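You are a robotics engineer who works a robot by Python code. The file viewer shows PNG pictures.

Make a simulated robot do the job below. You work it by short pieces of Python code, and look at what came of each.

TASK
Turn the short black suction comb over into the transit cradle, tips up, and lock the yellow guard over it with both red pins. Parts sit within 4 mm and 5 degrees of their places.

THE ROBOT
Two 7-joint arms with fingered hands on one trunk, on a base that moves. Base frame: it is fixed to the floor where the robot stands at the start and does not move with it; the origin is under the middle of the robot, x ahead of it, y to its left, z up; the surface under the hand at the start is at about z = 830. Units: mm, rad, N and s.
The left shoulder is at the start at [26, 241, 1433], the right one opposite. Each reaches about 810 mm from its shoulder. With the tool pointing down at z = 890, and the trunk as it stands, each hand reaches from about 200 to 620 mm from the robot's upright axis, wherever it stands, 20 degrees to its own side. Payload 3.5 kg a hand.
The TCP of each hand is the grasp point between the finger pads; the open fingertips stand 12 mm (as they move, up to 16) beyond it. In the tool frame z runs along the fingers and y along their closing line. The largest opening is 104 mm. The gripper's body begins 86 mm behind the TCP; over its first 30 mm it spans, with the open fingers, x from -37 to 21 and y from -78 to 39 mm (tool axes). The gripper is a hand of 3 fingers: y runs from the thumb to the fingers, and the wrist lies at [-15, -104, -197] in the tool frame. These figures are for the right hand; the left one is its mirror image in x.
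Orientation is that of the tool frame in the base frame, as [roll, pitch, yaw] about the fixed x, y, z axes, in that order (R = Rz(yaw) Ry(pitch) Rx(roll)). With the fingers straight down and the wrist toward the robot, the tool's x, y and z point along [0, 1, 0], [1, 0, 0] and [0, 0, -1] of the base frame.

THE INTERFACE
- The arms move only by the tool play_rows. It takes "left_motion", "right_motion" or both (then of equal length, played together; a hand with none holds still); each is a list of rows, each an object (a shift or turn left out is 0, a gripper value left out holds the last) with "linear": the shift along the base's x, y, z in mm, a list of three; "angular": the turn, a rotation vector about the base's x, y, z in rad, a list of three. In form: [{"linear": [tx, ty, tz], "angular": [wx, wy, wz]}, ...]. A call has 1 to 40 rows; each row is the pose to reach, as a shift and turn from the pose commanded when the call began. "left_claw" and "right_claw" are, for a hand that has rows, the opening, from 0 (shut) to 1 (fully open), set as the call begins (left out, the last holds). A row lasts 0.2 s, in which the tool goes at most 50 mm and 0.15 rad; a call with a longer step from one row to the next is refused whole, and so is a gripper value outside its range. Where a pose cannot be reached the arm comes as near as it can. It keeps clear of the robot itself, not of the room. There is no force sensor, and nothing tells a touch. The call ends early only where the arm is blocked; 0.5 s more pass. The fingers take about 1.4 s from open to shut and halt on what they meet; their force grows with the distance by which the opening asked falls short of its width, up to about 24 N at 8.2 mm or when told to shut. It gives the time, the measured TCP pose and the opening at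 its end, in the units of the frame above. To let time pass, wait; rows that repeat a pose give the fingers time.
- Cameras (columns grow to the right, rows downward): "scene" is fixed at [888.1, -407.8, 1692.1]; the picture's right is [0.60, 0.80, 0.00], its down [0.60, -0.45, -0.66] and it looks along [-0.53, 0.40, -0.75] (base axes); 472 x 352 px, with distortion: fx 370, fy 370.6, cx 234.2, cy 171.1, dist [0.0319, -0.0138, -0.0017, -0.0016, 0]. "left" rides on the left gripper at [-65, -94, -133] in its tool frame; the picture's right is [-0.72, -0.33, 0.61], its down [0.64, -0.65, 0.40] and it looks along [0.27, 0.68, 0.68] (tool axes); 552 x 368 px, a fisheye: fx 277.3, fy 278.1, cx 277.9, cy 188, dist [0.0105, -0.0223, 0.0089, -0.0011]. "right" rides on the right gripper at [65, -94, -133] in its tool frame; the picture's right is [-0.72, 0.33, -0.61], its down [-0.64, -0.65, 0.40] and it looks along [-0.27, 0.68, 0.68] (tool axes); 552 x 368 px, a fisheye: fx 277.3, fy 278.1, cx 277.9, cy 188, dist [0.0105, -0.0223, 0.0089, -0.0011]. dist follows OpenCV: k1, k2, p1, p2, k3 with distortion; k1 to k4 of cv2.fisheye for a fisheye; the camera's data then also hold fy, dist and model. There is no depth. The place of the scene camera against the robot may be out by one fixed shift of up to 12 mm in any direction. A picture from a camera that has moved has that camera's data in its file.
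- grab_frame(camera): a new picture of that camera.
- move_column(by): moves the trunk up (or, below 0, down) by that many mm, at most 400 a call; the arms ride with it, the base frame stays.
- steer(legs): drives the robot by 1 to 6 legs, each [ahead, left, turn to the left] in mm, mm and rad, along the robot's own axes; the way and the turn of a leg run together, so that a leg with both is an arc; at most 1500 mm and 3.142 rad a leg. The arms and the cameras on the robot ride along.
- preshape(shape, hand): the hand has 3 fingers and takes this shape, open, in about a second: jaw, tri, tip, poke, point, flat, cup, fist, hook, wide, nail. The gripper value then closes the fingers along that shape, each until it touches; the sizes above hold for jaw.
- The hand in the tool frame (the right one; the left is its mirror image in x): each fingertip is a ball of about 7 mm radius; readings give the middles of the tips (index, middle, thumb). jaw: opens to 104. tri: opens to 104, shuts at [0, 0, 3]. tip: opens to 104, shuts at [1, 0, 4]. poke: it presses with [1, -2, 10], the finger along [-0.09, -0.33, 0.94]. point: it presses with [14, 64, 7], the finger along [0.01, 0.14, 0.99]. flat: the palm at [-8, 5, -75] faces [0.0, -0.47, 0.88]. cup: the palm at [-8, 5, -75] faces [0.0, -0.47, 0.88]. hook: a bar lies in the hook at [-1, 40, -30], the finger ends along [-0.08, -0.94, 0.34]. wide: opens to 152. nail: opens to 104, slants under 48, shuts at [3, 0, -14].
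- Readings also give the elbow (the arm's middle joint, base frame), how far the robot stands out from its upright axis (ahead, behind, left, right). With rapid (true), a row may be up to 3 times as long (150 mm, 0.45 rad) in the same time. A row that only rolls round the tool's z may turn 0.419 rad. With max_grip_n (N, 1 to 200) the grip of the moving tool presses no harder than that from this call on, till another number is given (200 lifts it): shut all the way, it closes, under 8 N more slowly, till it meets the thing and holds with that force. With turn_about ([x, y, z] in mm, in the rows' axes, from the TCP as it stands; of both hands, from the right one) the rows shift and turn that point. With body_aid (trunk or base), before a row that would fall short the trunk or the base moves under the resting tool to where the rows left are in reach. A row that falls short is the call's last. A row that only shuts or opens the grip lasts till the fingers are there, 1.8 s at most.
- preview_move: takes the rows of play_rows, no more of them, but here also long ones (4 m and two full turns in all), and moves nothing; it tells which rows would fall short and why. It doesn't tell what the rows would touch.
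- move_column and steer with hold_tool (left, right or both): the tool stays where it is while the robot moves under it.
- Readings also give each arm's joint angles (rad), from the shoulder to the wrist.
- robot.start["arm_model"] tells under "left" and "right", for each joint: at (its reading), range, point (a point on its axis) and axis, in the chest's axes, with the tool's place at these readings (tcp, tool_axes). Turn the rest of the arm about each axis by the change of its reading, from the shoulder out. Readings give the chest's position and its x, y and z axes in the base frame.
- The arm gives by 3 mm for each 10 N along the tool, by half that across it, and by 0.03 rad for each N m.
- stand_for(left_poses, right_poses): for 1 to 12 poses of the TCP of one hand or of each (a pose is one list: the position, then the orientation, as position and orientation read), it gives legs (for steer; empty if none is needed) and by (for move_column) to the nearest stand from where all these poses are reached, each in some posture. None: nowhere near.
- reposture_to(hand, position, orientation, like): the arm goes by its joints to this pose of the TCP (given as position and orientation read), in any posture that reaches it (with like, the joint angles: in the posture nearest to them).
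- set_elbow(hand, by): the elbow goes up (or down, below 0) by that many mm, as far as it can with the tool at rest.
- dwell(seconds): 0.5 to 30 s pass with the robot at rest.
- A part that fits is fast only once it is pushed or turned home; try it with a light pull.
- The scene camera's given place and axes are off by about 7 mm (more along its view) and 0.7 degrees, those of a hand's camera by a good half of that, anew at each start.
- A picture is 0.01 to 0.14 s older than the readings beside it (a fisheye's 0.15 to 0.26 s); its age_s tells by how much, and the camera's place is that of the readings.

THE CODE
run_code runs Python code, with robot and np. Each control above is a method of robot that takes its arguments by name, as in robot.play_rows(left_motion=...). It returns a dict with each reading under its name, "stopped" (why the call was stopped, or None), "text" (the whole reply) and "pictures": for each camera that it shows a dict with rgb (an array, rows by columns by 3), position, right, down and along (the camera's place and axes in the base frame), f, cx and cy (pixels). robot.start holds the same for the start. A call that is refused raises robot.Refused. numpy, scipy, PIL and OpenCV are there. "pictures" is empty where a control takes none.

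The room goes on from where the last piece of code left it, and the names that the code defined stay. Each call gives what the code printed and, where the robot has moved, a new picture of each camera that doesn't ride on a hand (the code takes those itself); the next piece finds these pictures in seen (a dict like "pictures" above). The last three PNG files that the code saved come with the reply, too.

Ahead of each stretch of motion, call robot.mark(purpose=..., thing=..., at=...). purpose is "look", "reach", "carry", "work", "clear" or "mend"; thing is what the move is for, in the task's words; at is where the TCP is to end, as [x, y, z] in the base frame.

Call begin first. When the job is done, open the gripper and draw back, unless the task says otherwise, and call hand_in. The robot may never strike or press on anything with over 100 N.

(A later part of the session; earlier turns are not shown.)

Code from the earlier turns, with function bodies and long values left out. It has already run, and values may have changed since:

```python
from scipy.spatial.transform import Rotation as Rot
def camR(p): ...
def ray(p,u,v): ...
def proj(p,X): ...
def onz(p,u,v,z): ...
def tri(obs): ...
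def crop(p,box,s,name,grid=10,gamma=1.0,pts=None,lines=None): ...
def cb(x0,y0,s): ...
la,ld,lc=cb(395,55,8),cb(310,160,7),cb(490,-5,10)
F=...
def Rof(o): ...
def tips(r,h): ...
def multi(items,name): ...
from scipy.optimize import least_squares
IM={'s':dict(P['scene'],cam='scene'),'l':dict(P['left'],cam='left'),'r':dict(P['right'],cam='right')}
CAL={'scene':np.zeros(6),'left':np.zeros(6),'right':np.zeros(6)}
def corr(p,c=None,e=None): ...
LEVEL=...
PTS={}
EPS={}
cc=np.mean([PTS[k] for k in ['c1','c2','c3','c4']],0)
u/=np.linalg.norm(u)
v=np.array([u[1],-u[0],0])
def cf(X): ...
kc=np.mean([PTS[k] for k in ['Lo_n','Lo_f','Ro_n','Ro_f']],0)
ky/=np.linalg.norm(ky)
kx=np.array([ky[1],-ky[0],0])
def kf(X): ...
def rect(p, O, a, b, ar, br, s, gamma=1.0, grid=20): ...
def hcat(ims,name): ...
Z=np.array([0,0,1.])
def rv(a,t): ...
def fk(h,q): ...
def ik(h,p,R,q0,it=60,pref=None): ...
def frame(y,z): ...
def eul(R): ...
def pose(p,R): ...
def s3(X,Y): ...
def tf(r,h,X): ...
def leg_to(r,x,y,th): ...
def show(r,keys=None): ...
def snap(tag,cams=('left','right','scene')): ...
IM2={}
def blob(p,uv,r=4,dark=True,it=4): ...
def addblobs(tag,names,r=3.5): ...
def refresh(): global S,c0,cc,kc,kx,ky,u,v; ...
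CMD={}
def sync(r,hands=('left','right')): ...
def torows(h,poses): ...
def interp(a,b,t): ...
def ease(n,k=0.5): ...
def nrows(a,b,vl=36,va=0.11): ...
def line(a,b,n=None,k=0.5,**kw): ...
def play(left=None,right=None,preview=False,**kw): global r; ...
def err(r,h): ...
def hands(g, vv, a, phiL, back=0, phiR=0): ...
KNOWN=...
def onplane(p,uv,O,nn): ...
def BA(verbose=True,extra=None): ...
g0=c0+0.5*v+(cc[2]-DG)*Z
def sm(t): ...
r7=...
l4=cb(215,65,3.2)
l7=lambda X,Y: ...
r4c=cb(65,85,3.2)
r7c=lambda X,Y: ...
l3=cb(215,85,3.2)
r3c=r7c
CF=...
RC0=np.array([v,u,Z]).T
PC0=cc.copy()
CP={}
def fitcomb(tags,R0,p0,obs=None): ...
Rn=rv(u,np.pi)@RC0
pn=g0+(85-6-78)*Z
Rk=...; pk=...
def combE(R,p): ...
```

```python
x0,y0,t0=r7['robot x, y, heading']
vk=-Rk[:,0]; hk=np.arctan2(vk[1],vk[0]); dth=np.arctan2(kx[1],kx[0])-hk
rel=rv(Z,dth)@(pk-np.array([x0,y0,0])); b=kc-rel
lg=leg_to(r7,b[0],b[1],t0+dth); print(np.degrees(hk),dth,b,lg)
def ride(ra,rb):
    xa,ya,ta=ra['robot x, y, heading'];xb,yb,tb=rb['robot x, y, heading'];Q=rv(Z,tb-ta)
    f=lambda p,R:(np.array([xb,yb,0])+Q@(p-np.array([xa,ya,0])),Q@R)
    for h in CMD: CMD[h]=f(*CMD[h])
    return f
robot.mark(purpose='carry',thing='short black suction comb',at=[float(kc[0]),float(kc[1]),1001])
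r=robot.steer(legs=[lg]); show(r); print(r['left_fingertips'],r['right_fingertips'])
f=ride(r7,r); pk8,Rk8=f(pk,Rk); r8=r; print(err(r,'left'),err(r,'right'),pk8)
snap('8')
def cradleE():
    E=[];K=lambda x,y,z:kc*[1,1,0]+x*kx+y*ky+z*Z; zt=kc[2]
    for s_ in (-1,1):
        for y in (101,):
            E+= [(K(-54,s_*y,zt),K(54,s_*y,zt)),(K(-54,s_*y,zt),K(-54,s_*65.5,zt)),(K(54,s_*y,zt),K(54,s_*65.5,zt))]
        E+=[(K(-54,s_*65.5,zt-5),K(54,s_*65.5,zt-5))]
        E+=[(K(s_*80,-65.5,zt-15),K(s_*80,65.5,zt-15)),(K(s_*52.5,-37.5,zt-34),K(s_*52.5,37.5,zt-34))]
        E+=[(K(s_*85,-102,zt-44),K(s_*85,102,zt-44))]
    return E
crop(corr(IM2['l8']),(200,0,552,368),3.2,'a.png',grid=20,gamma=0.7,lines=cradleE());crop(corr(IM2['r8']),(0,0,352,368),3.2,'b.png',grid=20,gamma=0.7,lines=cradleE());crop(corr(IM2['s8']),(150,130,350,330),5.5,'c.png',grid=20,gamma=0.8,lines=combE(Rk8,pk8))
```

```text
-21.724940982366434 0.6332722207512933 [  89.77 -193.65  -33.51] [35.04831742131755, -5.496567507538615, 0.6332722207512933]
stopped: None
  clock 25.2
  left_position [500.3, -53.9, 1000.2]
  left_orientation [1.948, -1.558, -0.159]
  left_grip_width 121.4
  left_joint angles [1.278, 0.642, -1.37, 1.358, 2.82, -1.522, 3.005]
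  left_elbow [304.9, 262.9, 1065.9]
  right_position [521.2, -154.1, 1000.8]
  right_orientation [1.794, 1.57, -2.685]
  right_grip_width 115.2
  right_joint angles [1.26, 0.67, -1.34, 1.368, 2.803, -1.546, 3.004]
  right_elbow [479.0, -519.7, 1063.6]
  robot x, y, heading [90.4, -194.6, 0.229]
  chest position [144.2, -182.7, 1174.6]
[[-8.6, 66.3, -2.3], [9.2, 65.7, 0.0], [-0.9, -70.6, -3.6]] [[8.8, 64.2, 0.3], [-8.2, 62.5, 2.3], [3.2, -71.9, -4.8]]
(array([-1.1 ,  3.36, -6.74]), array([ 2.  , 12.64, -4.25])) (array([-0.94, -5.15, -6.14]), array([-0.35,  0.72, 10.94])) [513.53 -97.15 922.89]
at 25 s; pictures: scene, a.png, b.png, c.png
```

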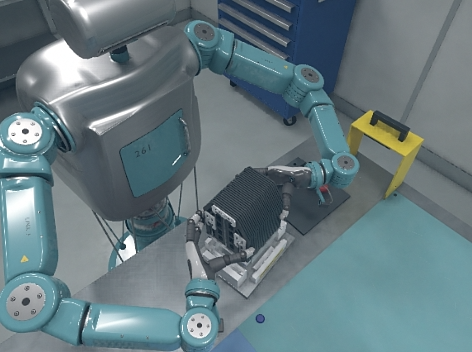

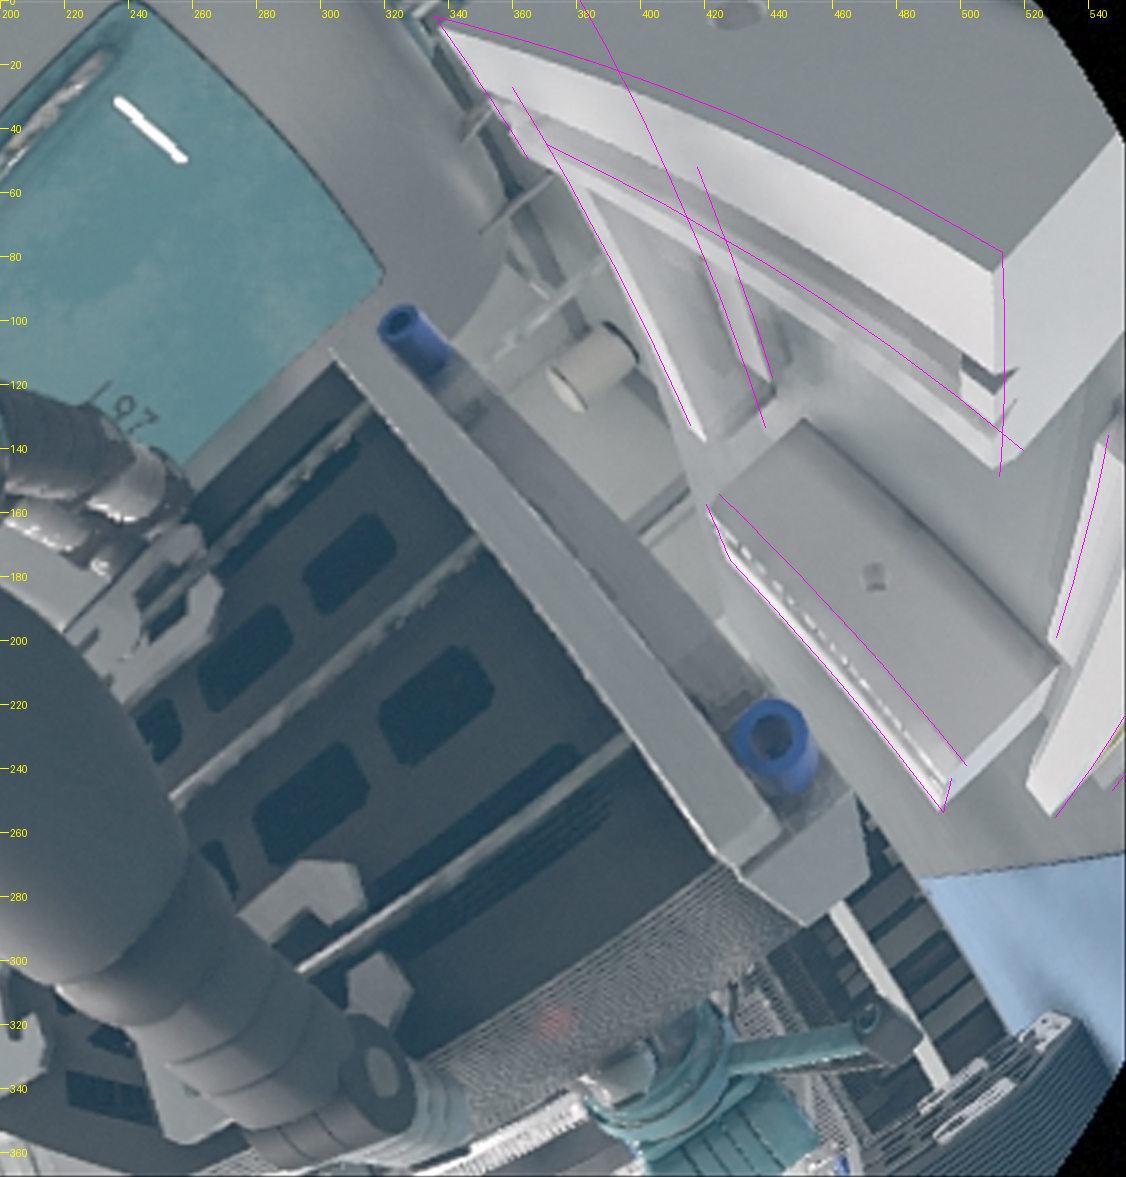

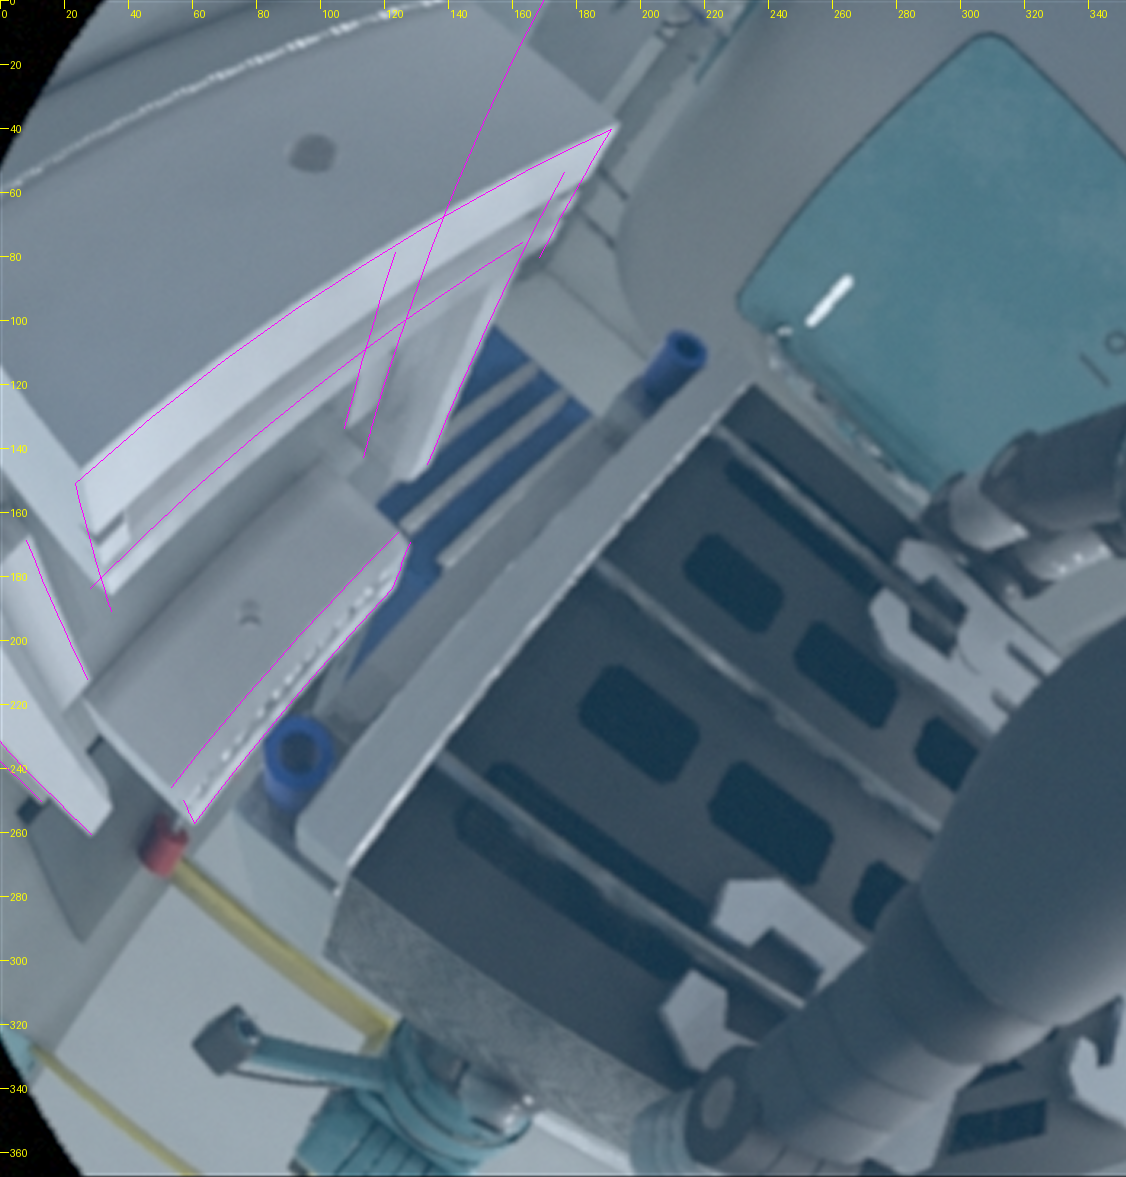

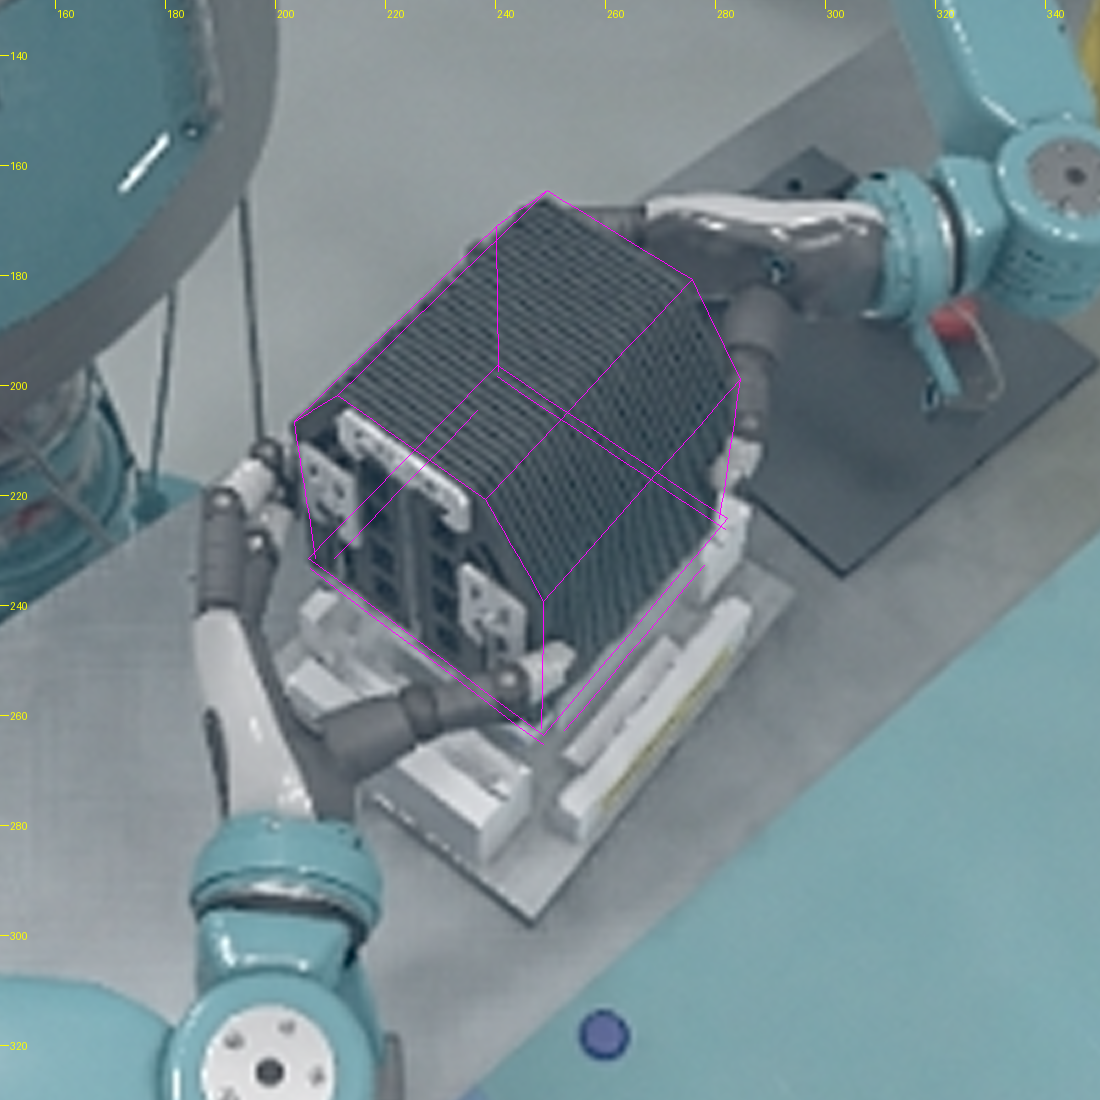

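```python
crop(IM2['l8'],(400,70,552,270),6,'a.png',grid=10,gamma=1.0);crop(IM2['r8'],(0,125,145,275),7,'b.png',grid=10,gamma=0.9)
multi([(IM2['l8'],(300,0,450,125),6,dict(grid=10)),(IM2['r8'],(80,25,230,130),6,dict(grid=10))],'c.png')
```

```text
at 25 s; pictures: a.png, b.png, c.png
```

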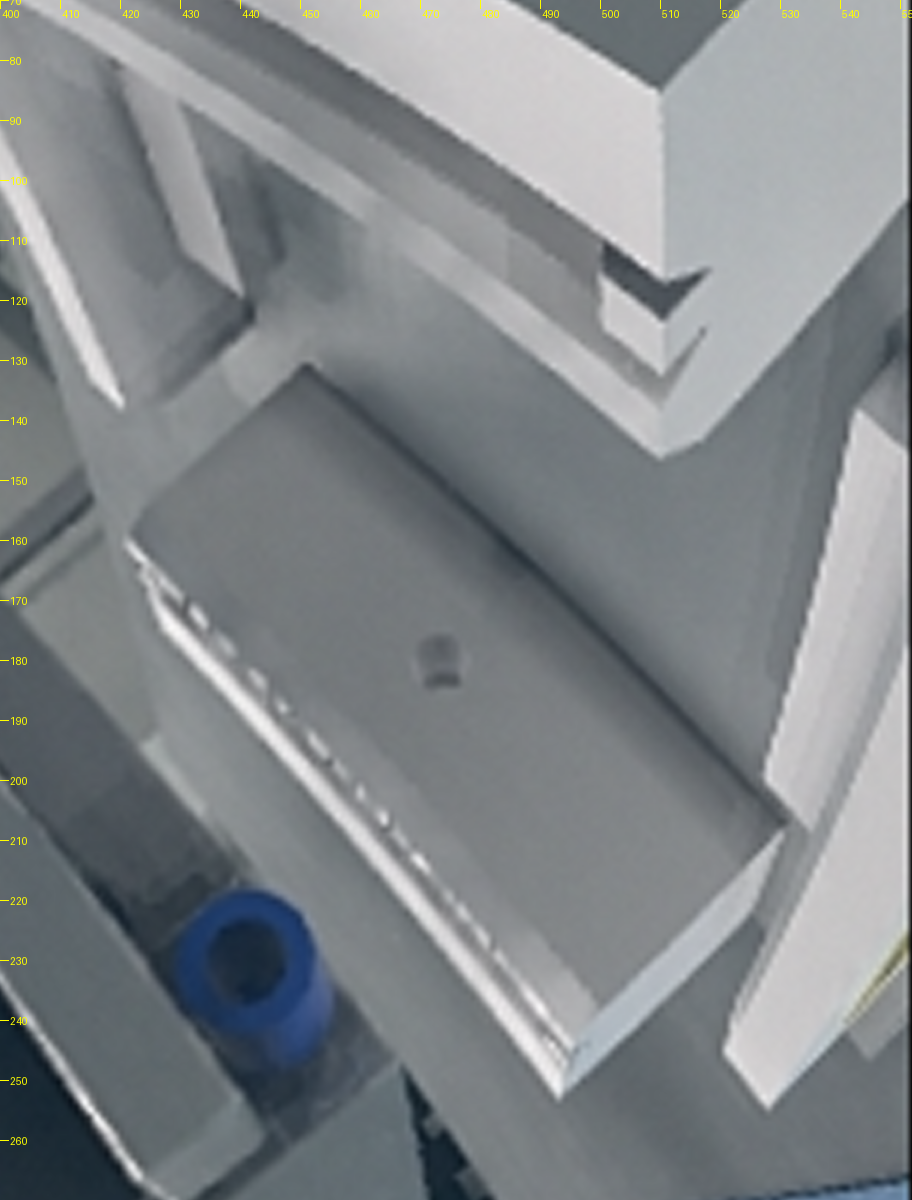

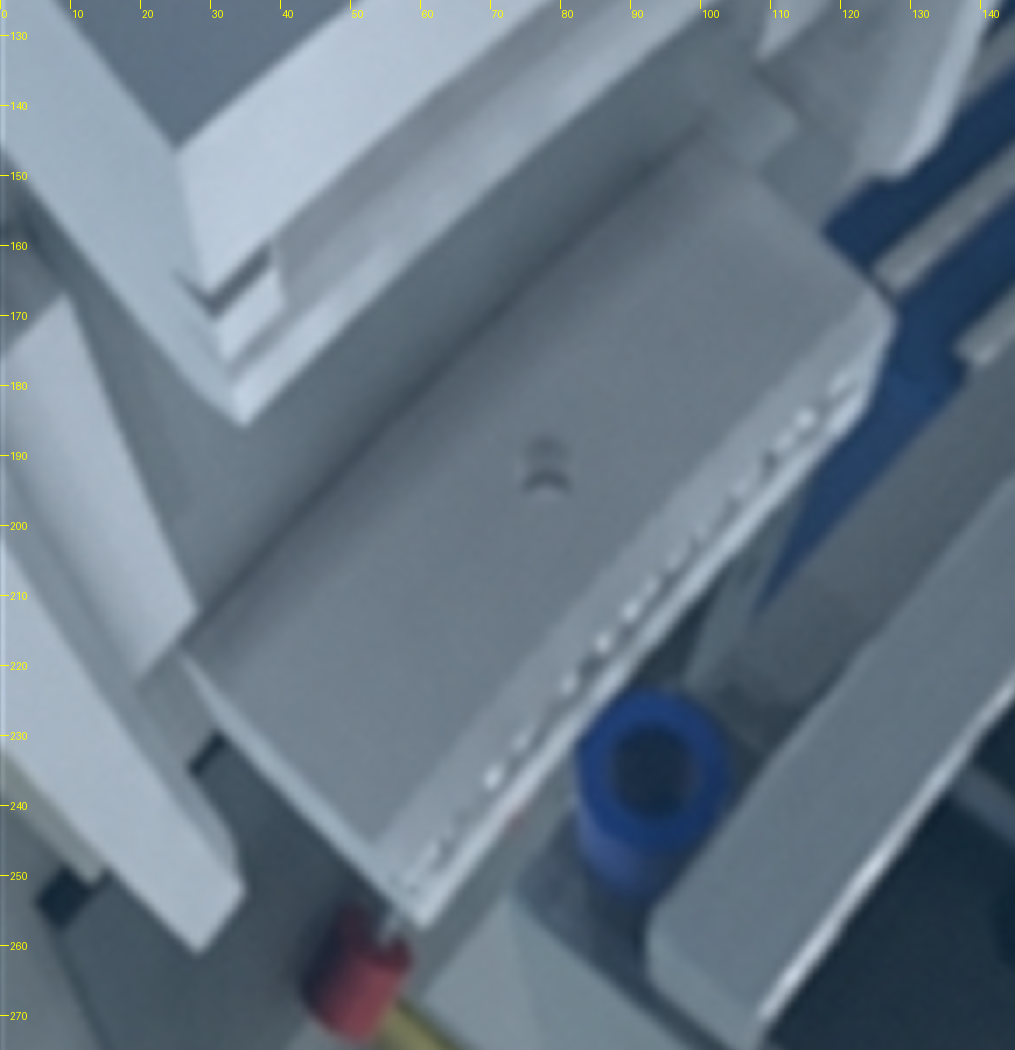

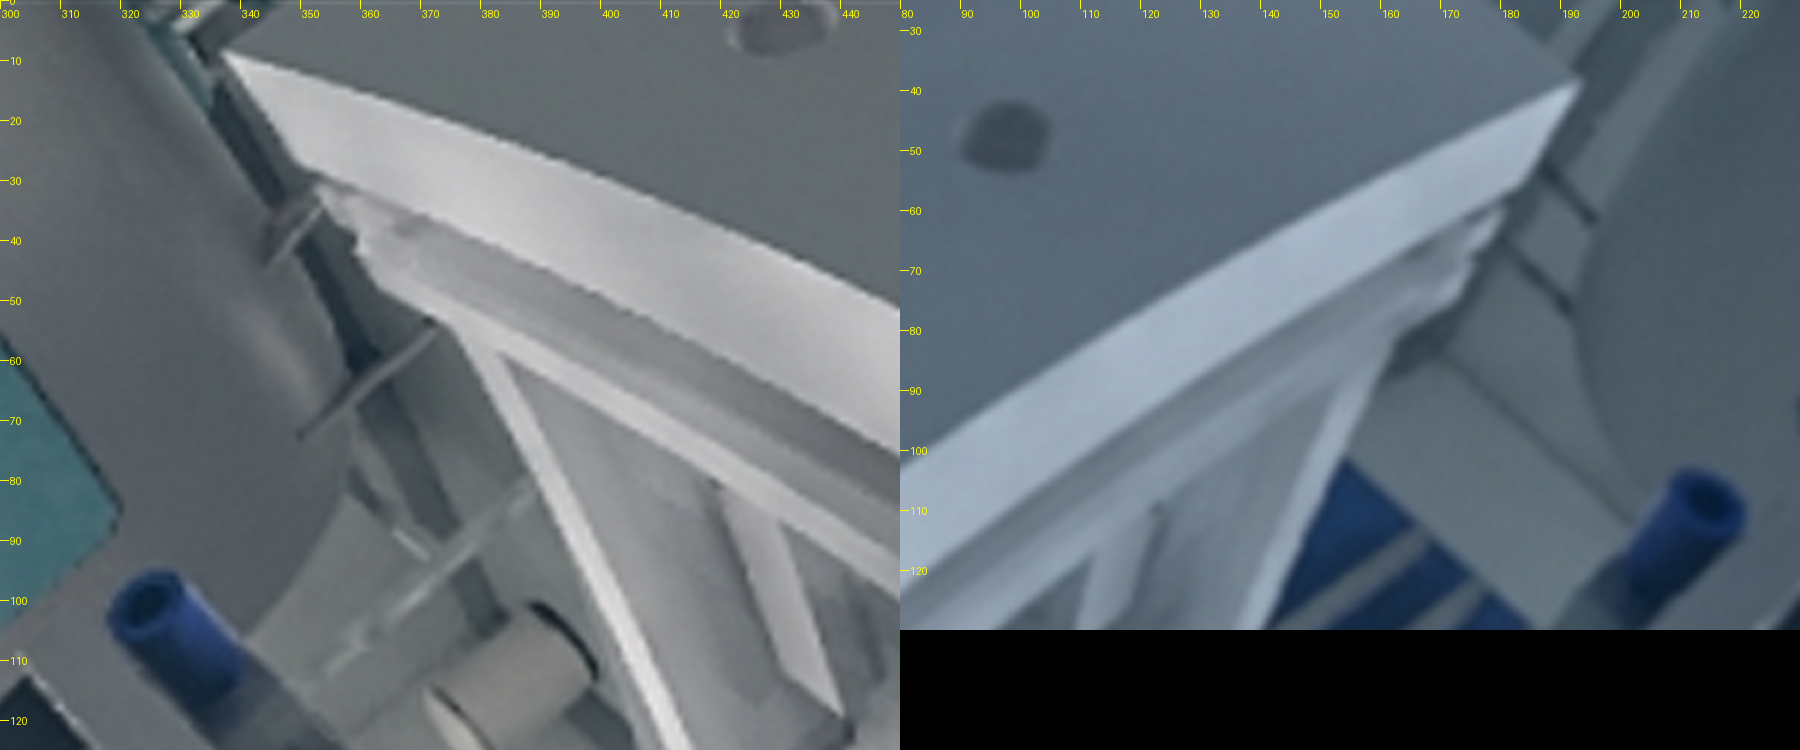

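```python
import time
def BA(verbose=True,extra=None):
    from scipy.sparse import lil_matrix
    names=[k for k in F]; cams=['scene','left','right']; ims=[k for k in IM if IM[k]['cam']!='scene']
    X0=[PTS[k] if k in PTS else tri([(corr(IM[c]),*uv) for c,uv in F[k].items()])[0] for k in names]
    x0=np.r_[np.concatenate([CAL[c] for c in cams]),np.concatenate([EPS.get(c,np.zeros(6)) for c in ims]),np.ravel(X0)]
    n0=18+6*len(ims); idx={k:i for i,k in enumerate(names)}
    byim={c:[(idx[k],F[k][c]) for k in names if c in F[k]] for c in IM}
    def res(x,show=False):
        cal={c:x[6*i:6*i+6] for i,c in enumerate(cams)}; eps={c:x[18+6*i:24+6*i] for i,c in enumerate(ims)}
        X=x[n0:].reshape(-1,3); out=[]
        Q={c:corr(IM[c],cal[IM[c]['cam']],eps.get(c)) for c in IM}
        for c,ob in byim.items():
            if not ob: continue
            e=proj(Q[c],X[[i for i,_ in ob]])-np.array([u for _,u in ob]); out.append(e.ravel()/0.35)
            if show:
                n=np.linalg.norm(e,axis=1); print(c,'rms',np.sqrt(np.mean(n**2)).round(2),[(names[ob[j][0]],round(float(n[j]),1)) for j in np.where(n>0.9)[0]],end=' | ')
        Q0={c:corr(IM[c],cal[IM[c]['cam']]) for c in set(k[0] for k in KNOWN)}
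        for c,Xk,uv,sg in KNOWN:
            e=proj(Q0[c],Xk)[0]-uv; out.append(e/sg)
        for g in LEVEL:
            z=X[[idx[k] for k in g],2]; out.append((z-z.mean())/0.4)
        out.append(cal['scene']/[8,8,10,8,8,8]); out.append(cal['left']/[3,3,9,5,5,5]); out.append(cal['right']/[3,3,9,5,5,5])
        for c in ims: out.append(eps[c]/[0.7,0.7,0.7,2,2,2])
        out.append(symm({k:X[i] for k,i in idx.items()}))
        return np.concatenate(out)
    s=least_squares(res,x0,loss='soft_l1',f_scale=2.0,max_nfev=10)
    x=s.x
    for i,c in enumerate(cams): CAL[c]=x[6*i:6*i+6]
    for i,c in enumerate(ims): EPS[c]=x[18+6*i:24+6*i]
    for k,i in idx.items(): PTS[k]=x[n0+3*i:n0+3*i+3]
    if verbose:
        res(x,True); print(); print(CAL)
    return s
SG=[{'Lo_n':(-1,1),'Lo_f':(1,1),'Ro_n':(-1,-1),'Ro_f':(1,-1)},{'Ls_n':(-1,1),'Ls_f':(1,1),'Rs_n':(-1,-1),'Rs_f':(1,-1)},
    {'wn_oL':(-1,1),'wf_oL':(1,1),'wn_oR':(-1,-1),'wf_oR':(1,-1)},{'ldn_L':(-1,1),'ldf_L':(1,1),'ldn_R':(-1,-1),'ldf_R':(1,-1)},
    {'pl_nL':(-1,1),'pl_fL':(1,1),'pl_nR':(-1,-1)},{'holeLi':(0,1),'holeRi':(0,-1)},{'holeLo':(0,1),'holeRo':(0,-1)},{'Rib_n':(-1,-1),'Rib_f':(1,-1)}]
def symm(X):
    c=(X['Lo_n']+X['Lo_f']+X['Ro_n']+X['Ro_f'])/4; y=X['Lo_n']+X['Lo_f']-X['Ro_n']-X['Ro_f']; y=y*[1,1,0]; y/=np.linalg.norm(y); x=np.array([y[1],-y[0],0])
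    out=[];loc=lambda k:np.array([(X[k]-c)@x,(X[k]-c)@y,(X[k]-c)[2]])
    for g in SG:
        A=np.array([loc(k)*[s_[0] or 1,s_[1],1] for k,s_ in g.items()]); m=A.mean(0)
        if list(g.values())[0][0]==0: m[0]=0
        out.append(((A-m)/0.2).ravel())
    out.append([(loc('holeLi')[2]-loc('holeLo')[2])/0.2,(loc('holeLo')[1]-loc('Lo_n')[1])/0.2,(loc('holeRi')[1]-loc('Rib_n')[1])/0.2,(loc('Rib_f')[0]-loc('Ro_f')[0])/0.2])
    return np.concatenate(out)
IM['l8']=IM2['l8'];IM['r8']=IM2['r8']
K=lambda x,y,z:kc*[1,1,0]+x*kx+y*ky+z*Z
for k,p_ in {'holeRi':K(0,-65.5,870),'holeLo':K(0,101,870),'holeRo':K(0,-101,870),'Rib_n':K(-54,-65.5,845),'Rib_f':K(54,-65.5,845)}.items(): F[k]={};PTS[k]=p_
for k,q in {'Lo_f':(510,85.3),'Lo_n':(336.8,8.5),'Ro_f':(493.3,253),'wf_oR':(528,254.8),'wn_oR':(420.3,138),'holeRi':(473.2,180.2),'holeLo':(430,4),'ldf_R':(527.5,200.5),'ldf_L':(543,138),'ldn_R':(440.3,119.3),'Rib_n':(451,130.5),'Rib_f':(531,207.5)}.items(): F[k]['l8']=q
for k,q in {'Ro_f':(25.3,146.4),'Ro_n':(193.8,38.2),'Lo_f':(60.9,257.6),'wf_oL':(28.3,261.1),'holeLi':(78,191.5),'holeRo':(97.7,47.8),'ldf_L':(28.1,212.1),'ldf_R':(9.7,166.7),'ldn_L':(108.6,133.3)}.items(): F[k]['r8']=q
F['holeRi']['l']=la(711,353);F['holeLo']['l']=la(371,920)
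t=time.time(); s=BA(); refresh(); print(time.time()-t,EPS['l8'],EPS['r8'])
for g in SG: print([(k,kf(PTS[k])) for k in g][0])
multi([(IM2['l8'],(215,65,500,350),3.2,dict(grid=20,gamma=0.6)),(IM2['r8'],(65,85,350,368),3.2,dict(grid=20,gamma=0.6))],'a.png')
```

```text
s rms 0.24 [] | l rms 0.32 [] | r rms 0.31 [('holeLi', 1.0)] | l1 rms 0.23 [] | r1 rms 0.13 [] | l2 rms 0.14 [] | r2 rms 0.22 [] | l8 rms 1.86 [('Lo_f', 1.4), ('wn_oR', 6.2)] | r8 rms 0.36 [] | 
{'scene': array([ 2.  , -6.23,  8.59, -4.5 , -3.48, -4.13]), 'left': array([-0.38,  2.1 ,  9.02, -6.34,  1.14, -4.05]), 'right': array([ 1.24,  0.56, 11.41,  0.16,  5.73, -2.43])}
comb [ 451.36 -355.97  999.97] -22.782221866368538 cradle [511.51 -90.69 889.48] 14.39327937516089
7.891629457473755 [-0.6  -0.2  -1.58  0.12 -0.   -0.13] [-1.58  0.68  0.82  0.54  0.19  0.39]
('Lo_n', array([-53.87, 100.74, 889.5 ]))
('Ls_n', array([-50.97,  80.4 , 889.54]))
('wn_oL', array([-79.64,  65.48, 874.46]))
('ldn_L', array([-52.42,  37.73, 855.77]))
('pl_nL', array([-84.55, 102.29, 845.6 ]))
('holeLi', array([  0.23,  65.36, 868.65]))
('holeLo', array([ -0.03, 100.73, 868.67]))
('Rib_n', array([-53.89, -65.36, 846.57]))
at 25 s; pictures: a.png
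```

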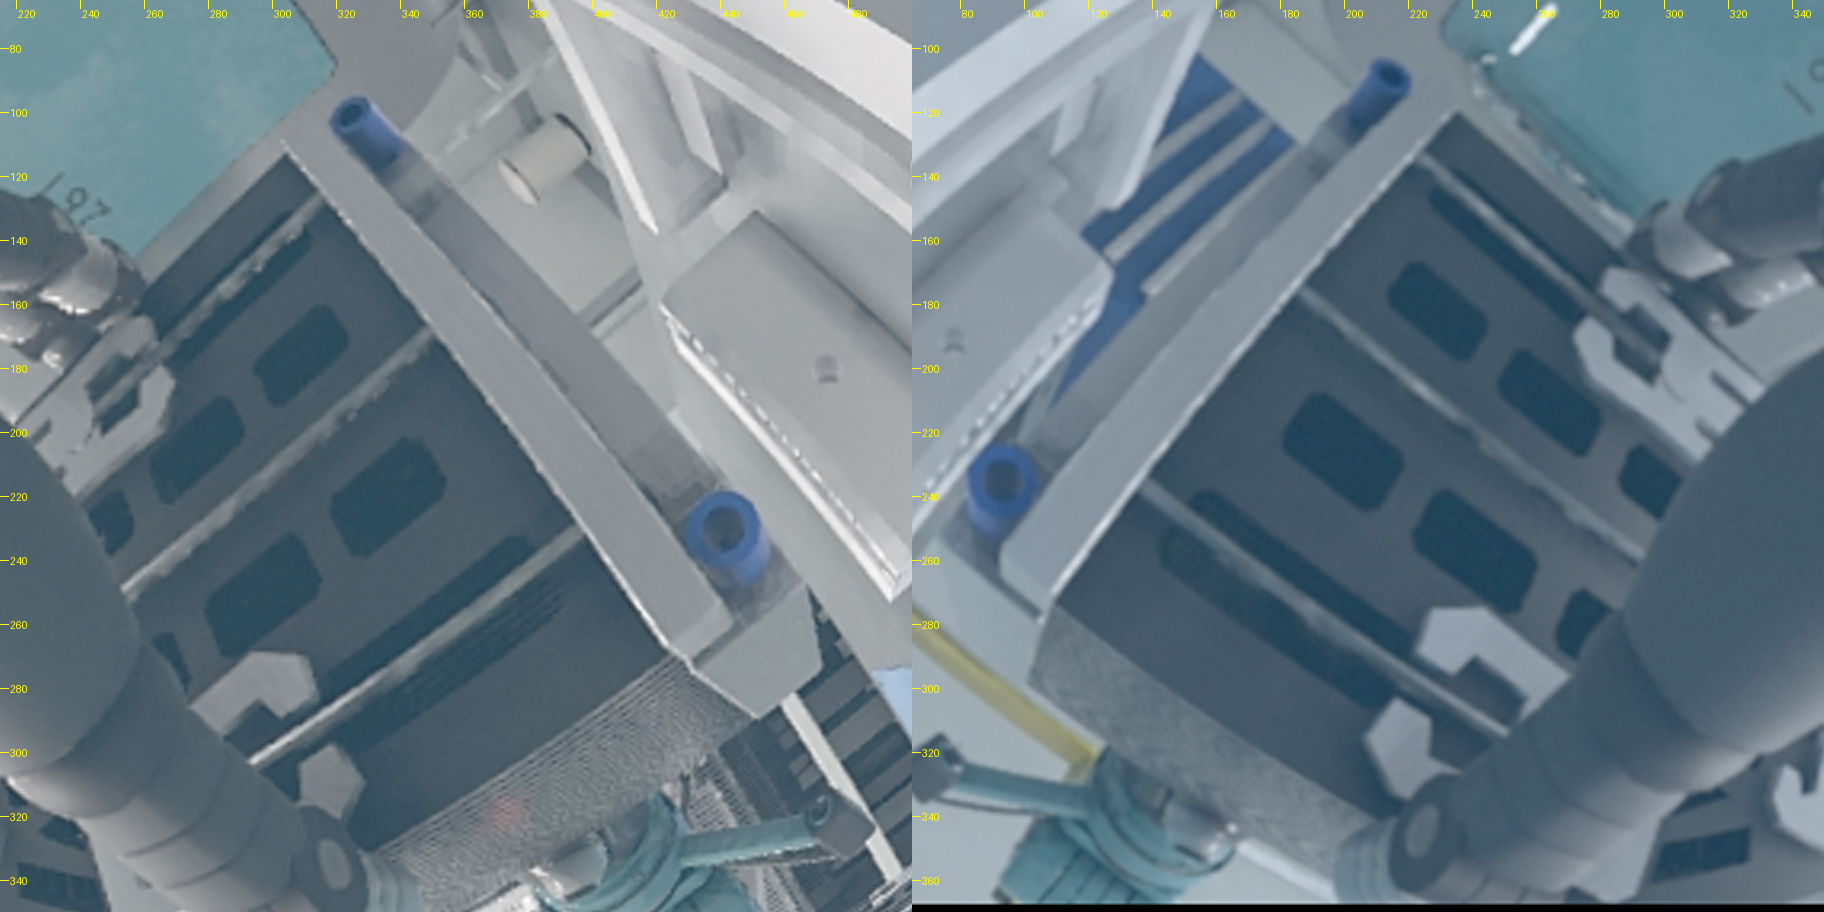

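```python
del F['wn_oR']['l8']; s=BA(); refresh()
def cam(t): return corr(IM2[t],e=EPS.get(t))
for k,q in {'Lbn':l4(722,528),'Lbf':l4(349,117),'Lrail':l4(668,648),'Lclip':l4(303,654),'Lclip2':l4(334,743),'Lwin':l4(388,497),'Lwin2':l4(301,356)}.items(): CF[k]['l8']=q
for k,q in {'Rbn':r7c(1002,479),'Rbf':r7c(1392,77),'Rclip':r7c(1433,608),'Rclip2':r7c(1365,738),'Rclip3':r7c(1574,340),'Rwin':r7c(1343,452),'Rwin2':r7c(1438,311)}.items(): CF[k]['r8']=q
CF['Lbar']={'l8':l4(809,585)};CP['Lbar']=np.array([-64,49.5,0])
CF['Lbar2']={'l8':l4(822,668)};CP['Lbar2']=np.array([-64,-49.5,0])
def fitcomb(tags,R0,p0):
    def res(x):
        R=Rot.from_rotvec(x[3:]).as_matrix()@R0;p=p0+x[:3];out=[]
        for k,o in CF.items():
            for t in tags:
                if t in o: out.append(proj(cam(t),p+R@CP[k])[0]-o[t])
        return np.concatenate(out)
    s=least_squares(res,np.zeros(6),x_scale=[1,1,1,.01,.01,.01]);x=s.x
    return Rot.from_rotvec(x[3:]).as_matrix()@R0,p0+x[:3],np.round(s.fun,1),x
RK=np.array([kx,ky,Z]).T; Rt=np.array([-kx,ky,-Z]).T
def rep(R,p): print('pos in cradle',kf(p),'rot mrad',1000*Rot.from_matrix(R@Rt.T).as_rotvec()@RK)
for tg in (['l8'],['r8'],['l8','r8']):
    Rk,pk,e,x=fitcomb(tg,Rk8,pk8); rep(Rk,pk)
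print(e)
CP0=dict(CP)
for sg,n_ in ((1,'L'),(-1,'R')):
    CP[n_+'bn']=np.array([-54.4,63.5*sg,-5.6]);CP[n_+'bf']=np.array([54.4,63.5*sg,-5.6]);CP[n_+'win']=np.array([-17,62*sg,-41]);CP[n_+'win2']=np.array([17,62*sg,-41]);CP[n_+'clip']=np.array([-31.3,64*sg,-63.5])
CP['Lrail']=np.array([-61.5,64,-20]);CP['Rclip2']=np.array([-53.5,-64,-64]);CP['Rclip3']=np.array([29.8,-64,-64]);CP['Lclip2']=np.array([-46,64,-63.7])
for tg in (['l8'],['r8'],['l8','r8']):
    Rk,pk,e,x=fitcomb(tg,Rk8,pk8); rep(Rk,pk)
print(e)
crop(corr(IM2['s8']),(190,155,300,290),8,'c.png',grid=20,gamma=0.8,lines=combE(Rk,pk))
```

```text
s rms 0.24 [] | l rms 0.31 [] | r rms 0.31 [('holeLi', 1.1)] | l1 rms 0.2 [] | r1 rms 0.13 [] | l2 rms 0.14 [] | r2 rms 0.19 [] | l8 rms 0.23 [] | r8 rms 0.26 [] | 
{'scene': array([ 1.69, -6.01,  8.49, -4.38, -3.58, -2.64]), 'left': array([-0.2 ,  2.04,  9.  , -6.19,  1.3 , -3.77]), 'right': array([ 1.28,  0.84, 11.27,  0.94,  7.03, -1.63])}
comb [ 450.97 -356.49 1000.35] -22.83413069666063 cradle [511.46 -91.49 889.84] 14.36856226216135
pos in cradle [ -0.62  -7.2  922.97] rot mrad [ 30.99  10.36 -27.69]
pos in cradle [  0.58  -6.32 923.92] rot mrad [ 63.68   7.75 -32.74]
pos in cradle [ -0.23  -6.79 922.45] rot mrad [ 38.04   6.81 -24.91]
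[-0.5  0.2 -0.4 -0.8 -1.6 -0.1  1.   0.2  1.8  0.1 -0.8 -0.7 -0.6 -0.7  1.  -0.2  0.8 -0.4 -1.4  0.7 -0.3  0.3 -0.9 -0.3  0.7 -0.3  0.8 -0.4  1.   1.1  1.2
  1.1]
pos in cradle [ -0.8   -6.75 922.75] rot mrad [ 32.45   7.66 -20.71]
pos in cradle [  0.38  -6.98 923.76] rot mrad [ 54.67   9.26 -39.98]
pos in cradle [ -1.03  -6.87 922.64] rot mrad [ 34.32   6.28 -23.86]
[ 0.5  1.  -0.2 -0.4 -1.3  0.3  0.3  0.5  2.5 -0.8 -0.8 -0.1 -0.8 -0.6  0.9  0.9  0.9 -0.2 -1.9  0.1 -0.5  0.2 -1.3 -0.2  0.8 -0.5  1.  -0.6 -0.2 -0.3  0.2
  0.7]
at 25 s; pictures: c.png
```

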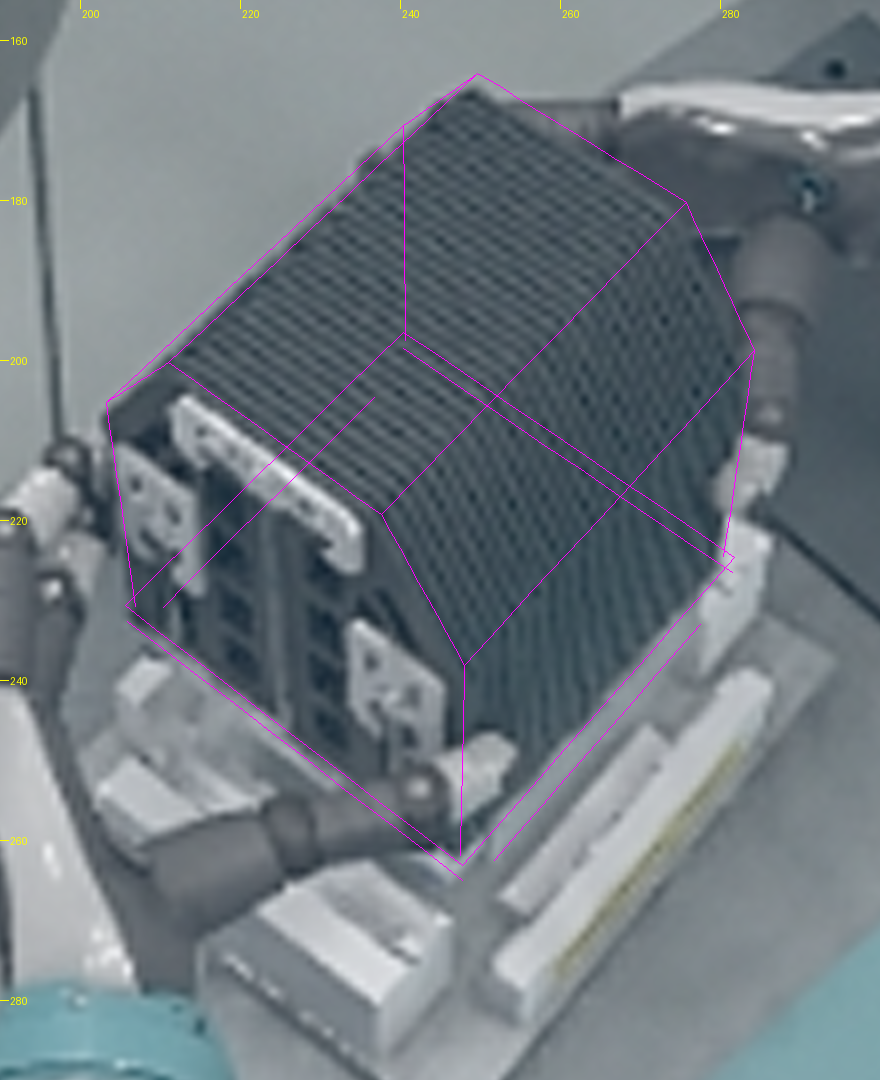

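```python
def rigid(hs_,pfrom,Rfrom,pto,Rto,n,k=0.6):
    out={h:[] for h in hs_}
    for p,R in line((pfrom,Rfrom),(pto,Rto),n,k):
        Q=R@Rfrom.T
        for h in hs_: out[h].append((p+Q@(CMD[h][0]-pfrom),Q@CMD[h][1]))
    return out
m=rigid(('left','right'),pk,Rk,K(0,0,893),Rt,6)
o=play(m['left'],m['right'],preview=True)
if o['text'].startswith('every row'):
    robot.mark(purpose='carry',thing='short black suction comb',at=[float(kc[0]),float(kc[1]),935])
    play(m['left'],m['right']); show(r); print(r['left_fingertips'],r['right_fingertips']); print(err(r,'left'),err(r,'right'))
    r9=r; snap('9')
    crop(cam('l9'),(200,0,552,368),3.2,'a.png',grid=20,gamma=0.7,pts=[K(0,0,893)+Rt@CP[k] for k in CP if k[0]=='L']+[PTS[k] for g in SG for k in g]);crop(cam('r9'),(0,0,352,368),3.2,'b.png',grid=20,gamma=0.7,pts=[K(0,0,893)+Rt@CP[k] for k in CP if k[0]=='R']+[PTS[k] for g in SG for k in g]);crop(cam('s9'),(170,150,350,330),6,'c.png',grid=20,gamma=0.8,lines=combE(Rt,K(0,0,893)))
```

```text
every row is in reach
left fingertips at the last pose, as now bent (base frame): [[432.0, -62.0, 967.0], [433.0, -63.0, 984.0], [564.0, -27.0, 974.0]]
right fingertips at the last pose, as now bent (base frame): [[460.0, -157.0, 969.0], [460.0, -155.0, 987.0], [593.0, -128.0, 976.0]]
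stopped: None
  clock 26.9
  left_position [496.8, -44.1, 970.8]
  left_orientation [0.32, -1.541, 1.499]
  left_grip_width 121.4
  left_joint angles [1.203, 0.649, -1.365, 1.316, 2.806, -1.541, 2.911]
  left_elbow [290.4, 265.0, 1046.8]
  right_position [520.3, -142.3, 973.1]
  right_orientation [-3.112, 1.532, -1.278]
  right_grip_width 115.2
  right_joint angles [1.248, 0.607, -1.367, 1.29, 2.756, -1.573, 2.985]
  right_elbow [481.8, -501.2, 1056.6]
  robot x, y, heading [90.4, -194.5, 0.229]
  chest position [144.0, -181.9, 1176.6]
[[-8.6, 66.3, -2.3], [9.2, 65.7, 0.0], [-0.9, -70.6, -3.6]] [[8.8, 64.2, 0.3], [-8.3, 62.4, 1.4], [3.2, -71.9, -4.8]]
(array([-1.67,  3.89, -4.99]), array([ 1.78, 17.17,  1.63])) (array([-1.07, -3.2 , -5.9 ]), array([-5.86,  4.36, 16.78]))
at 27 s; pictures: scene, a.png, b.png, c.png
```

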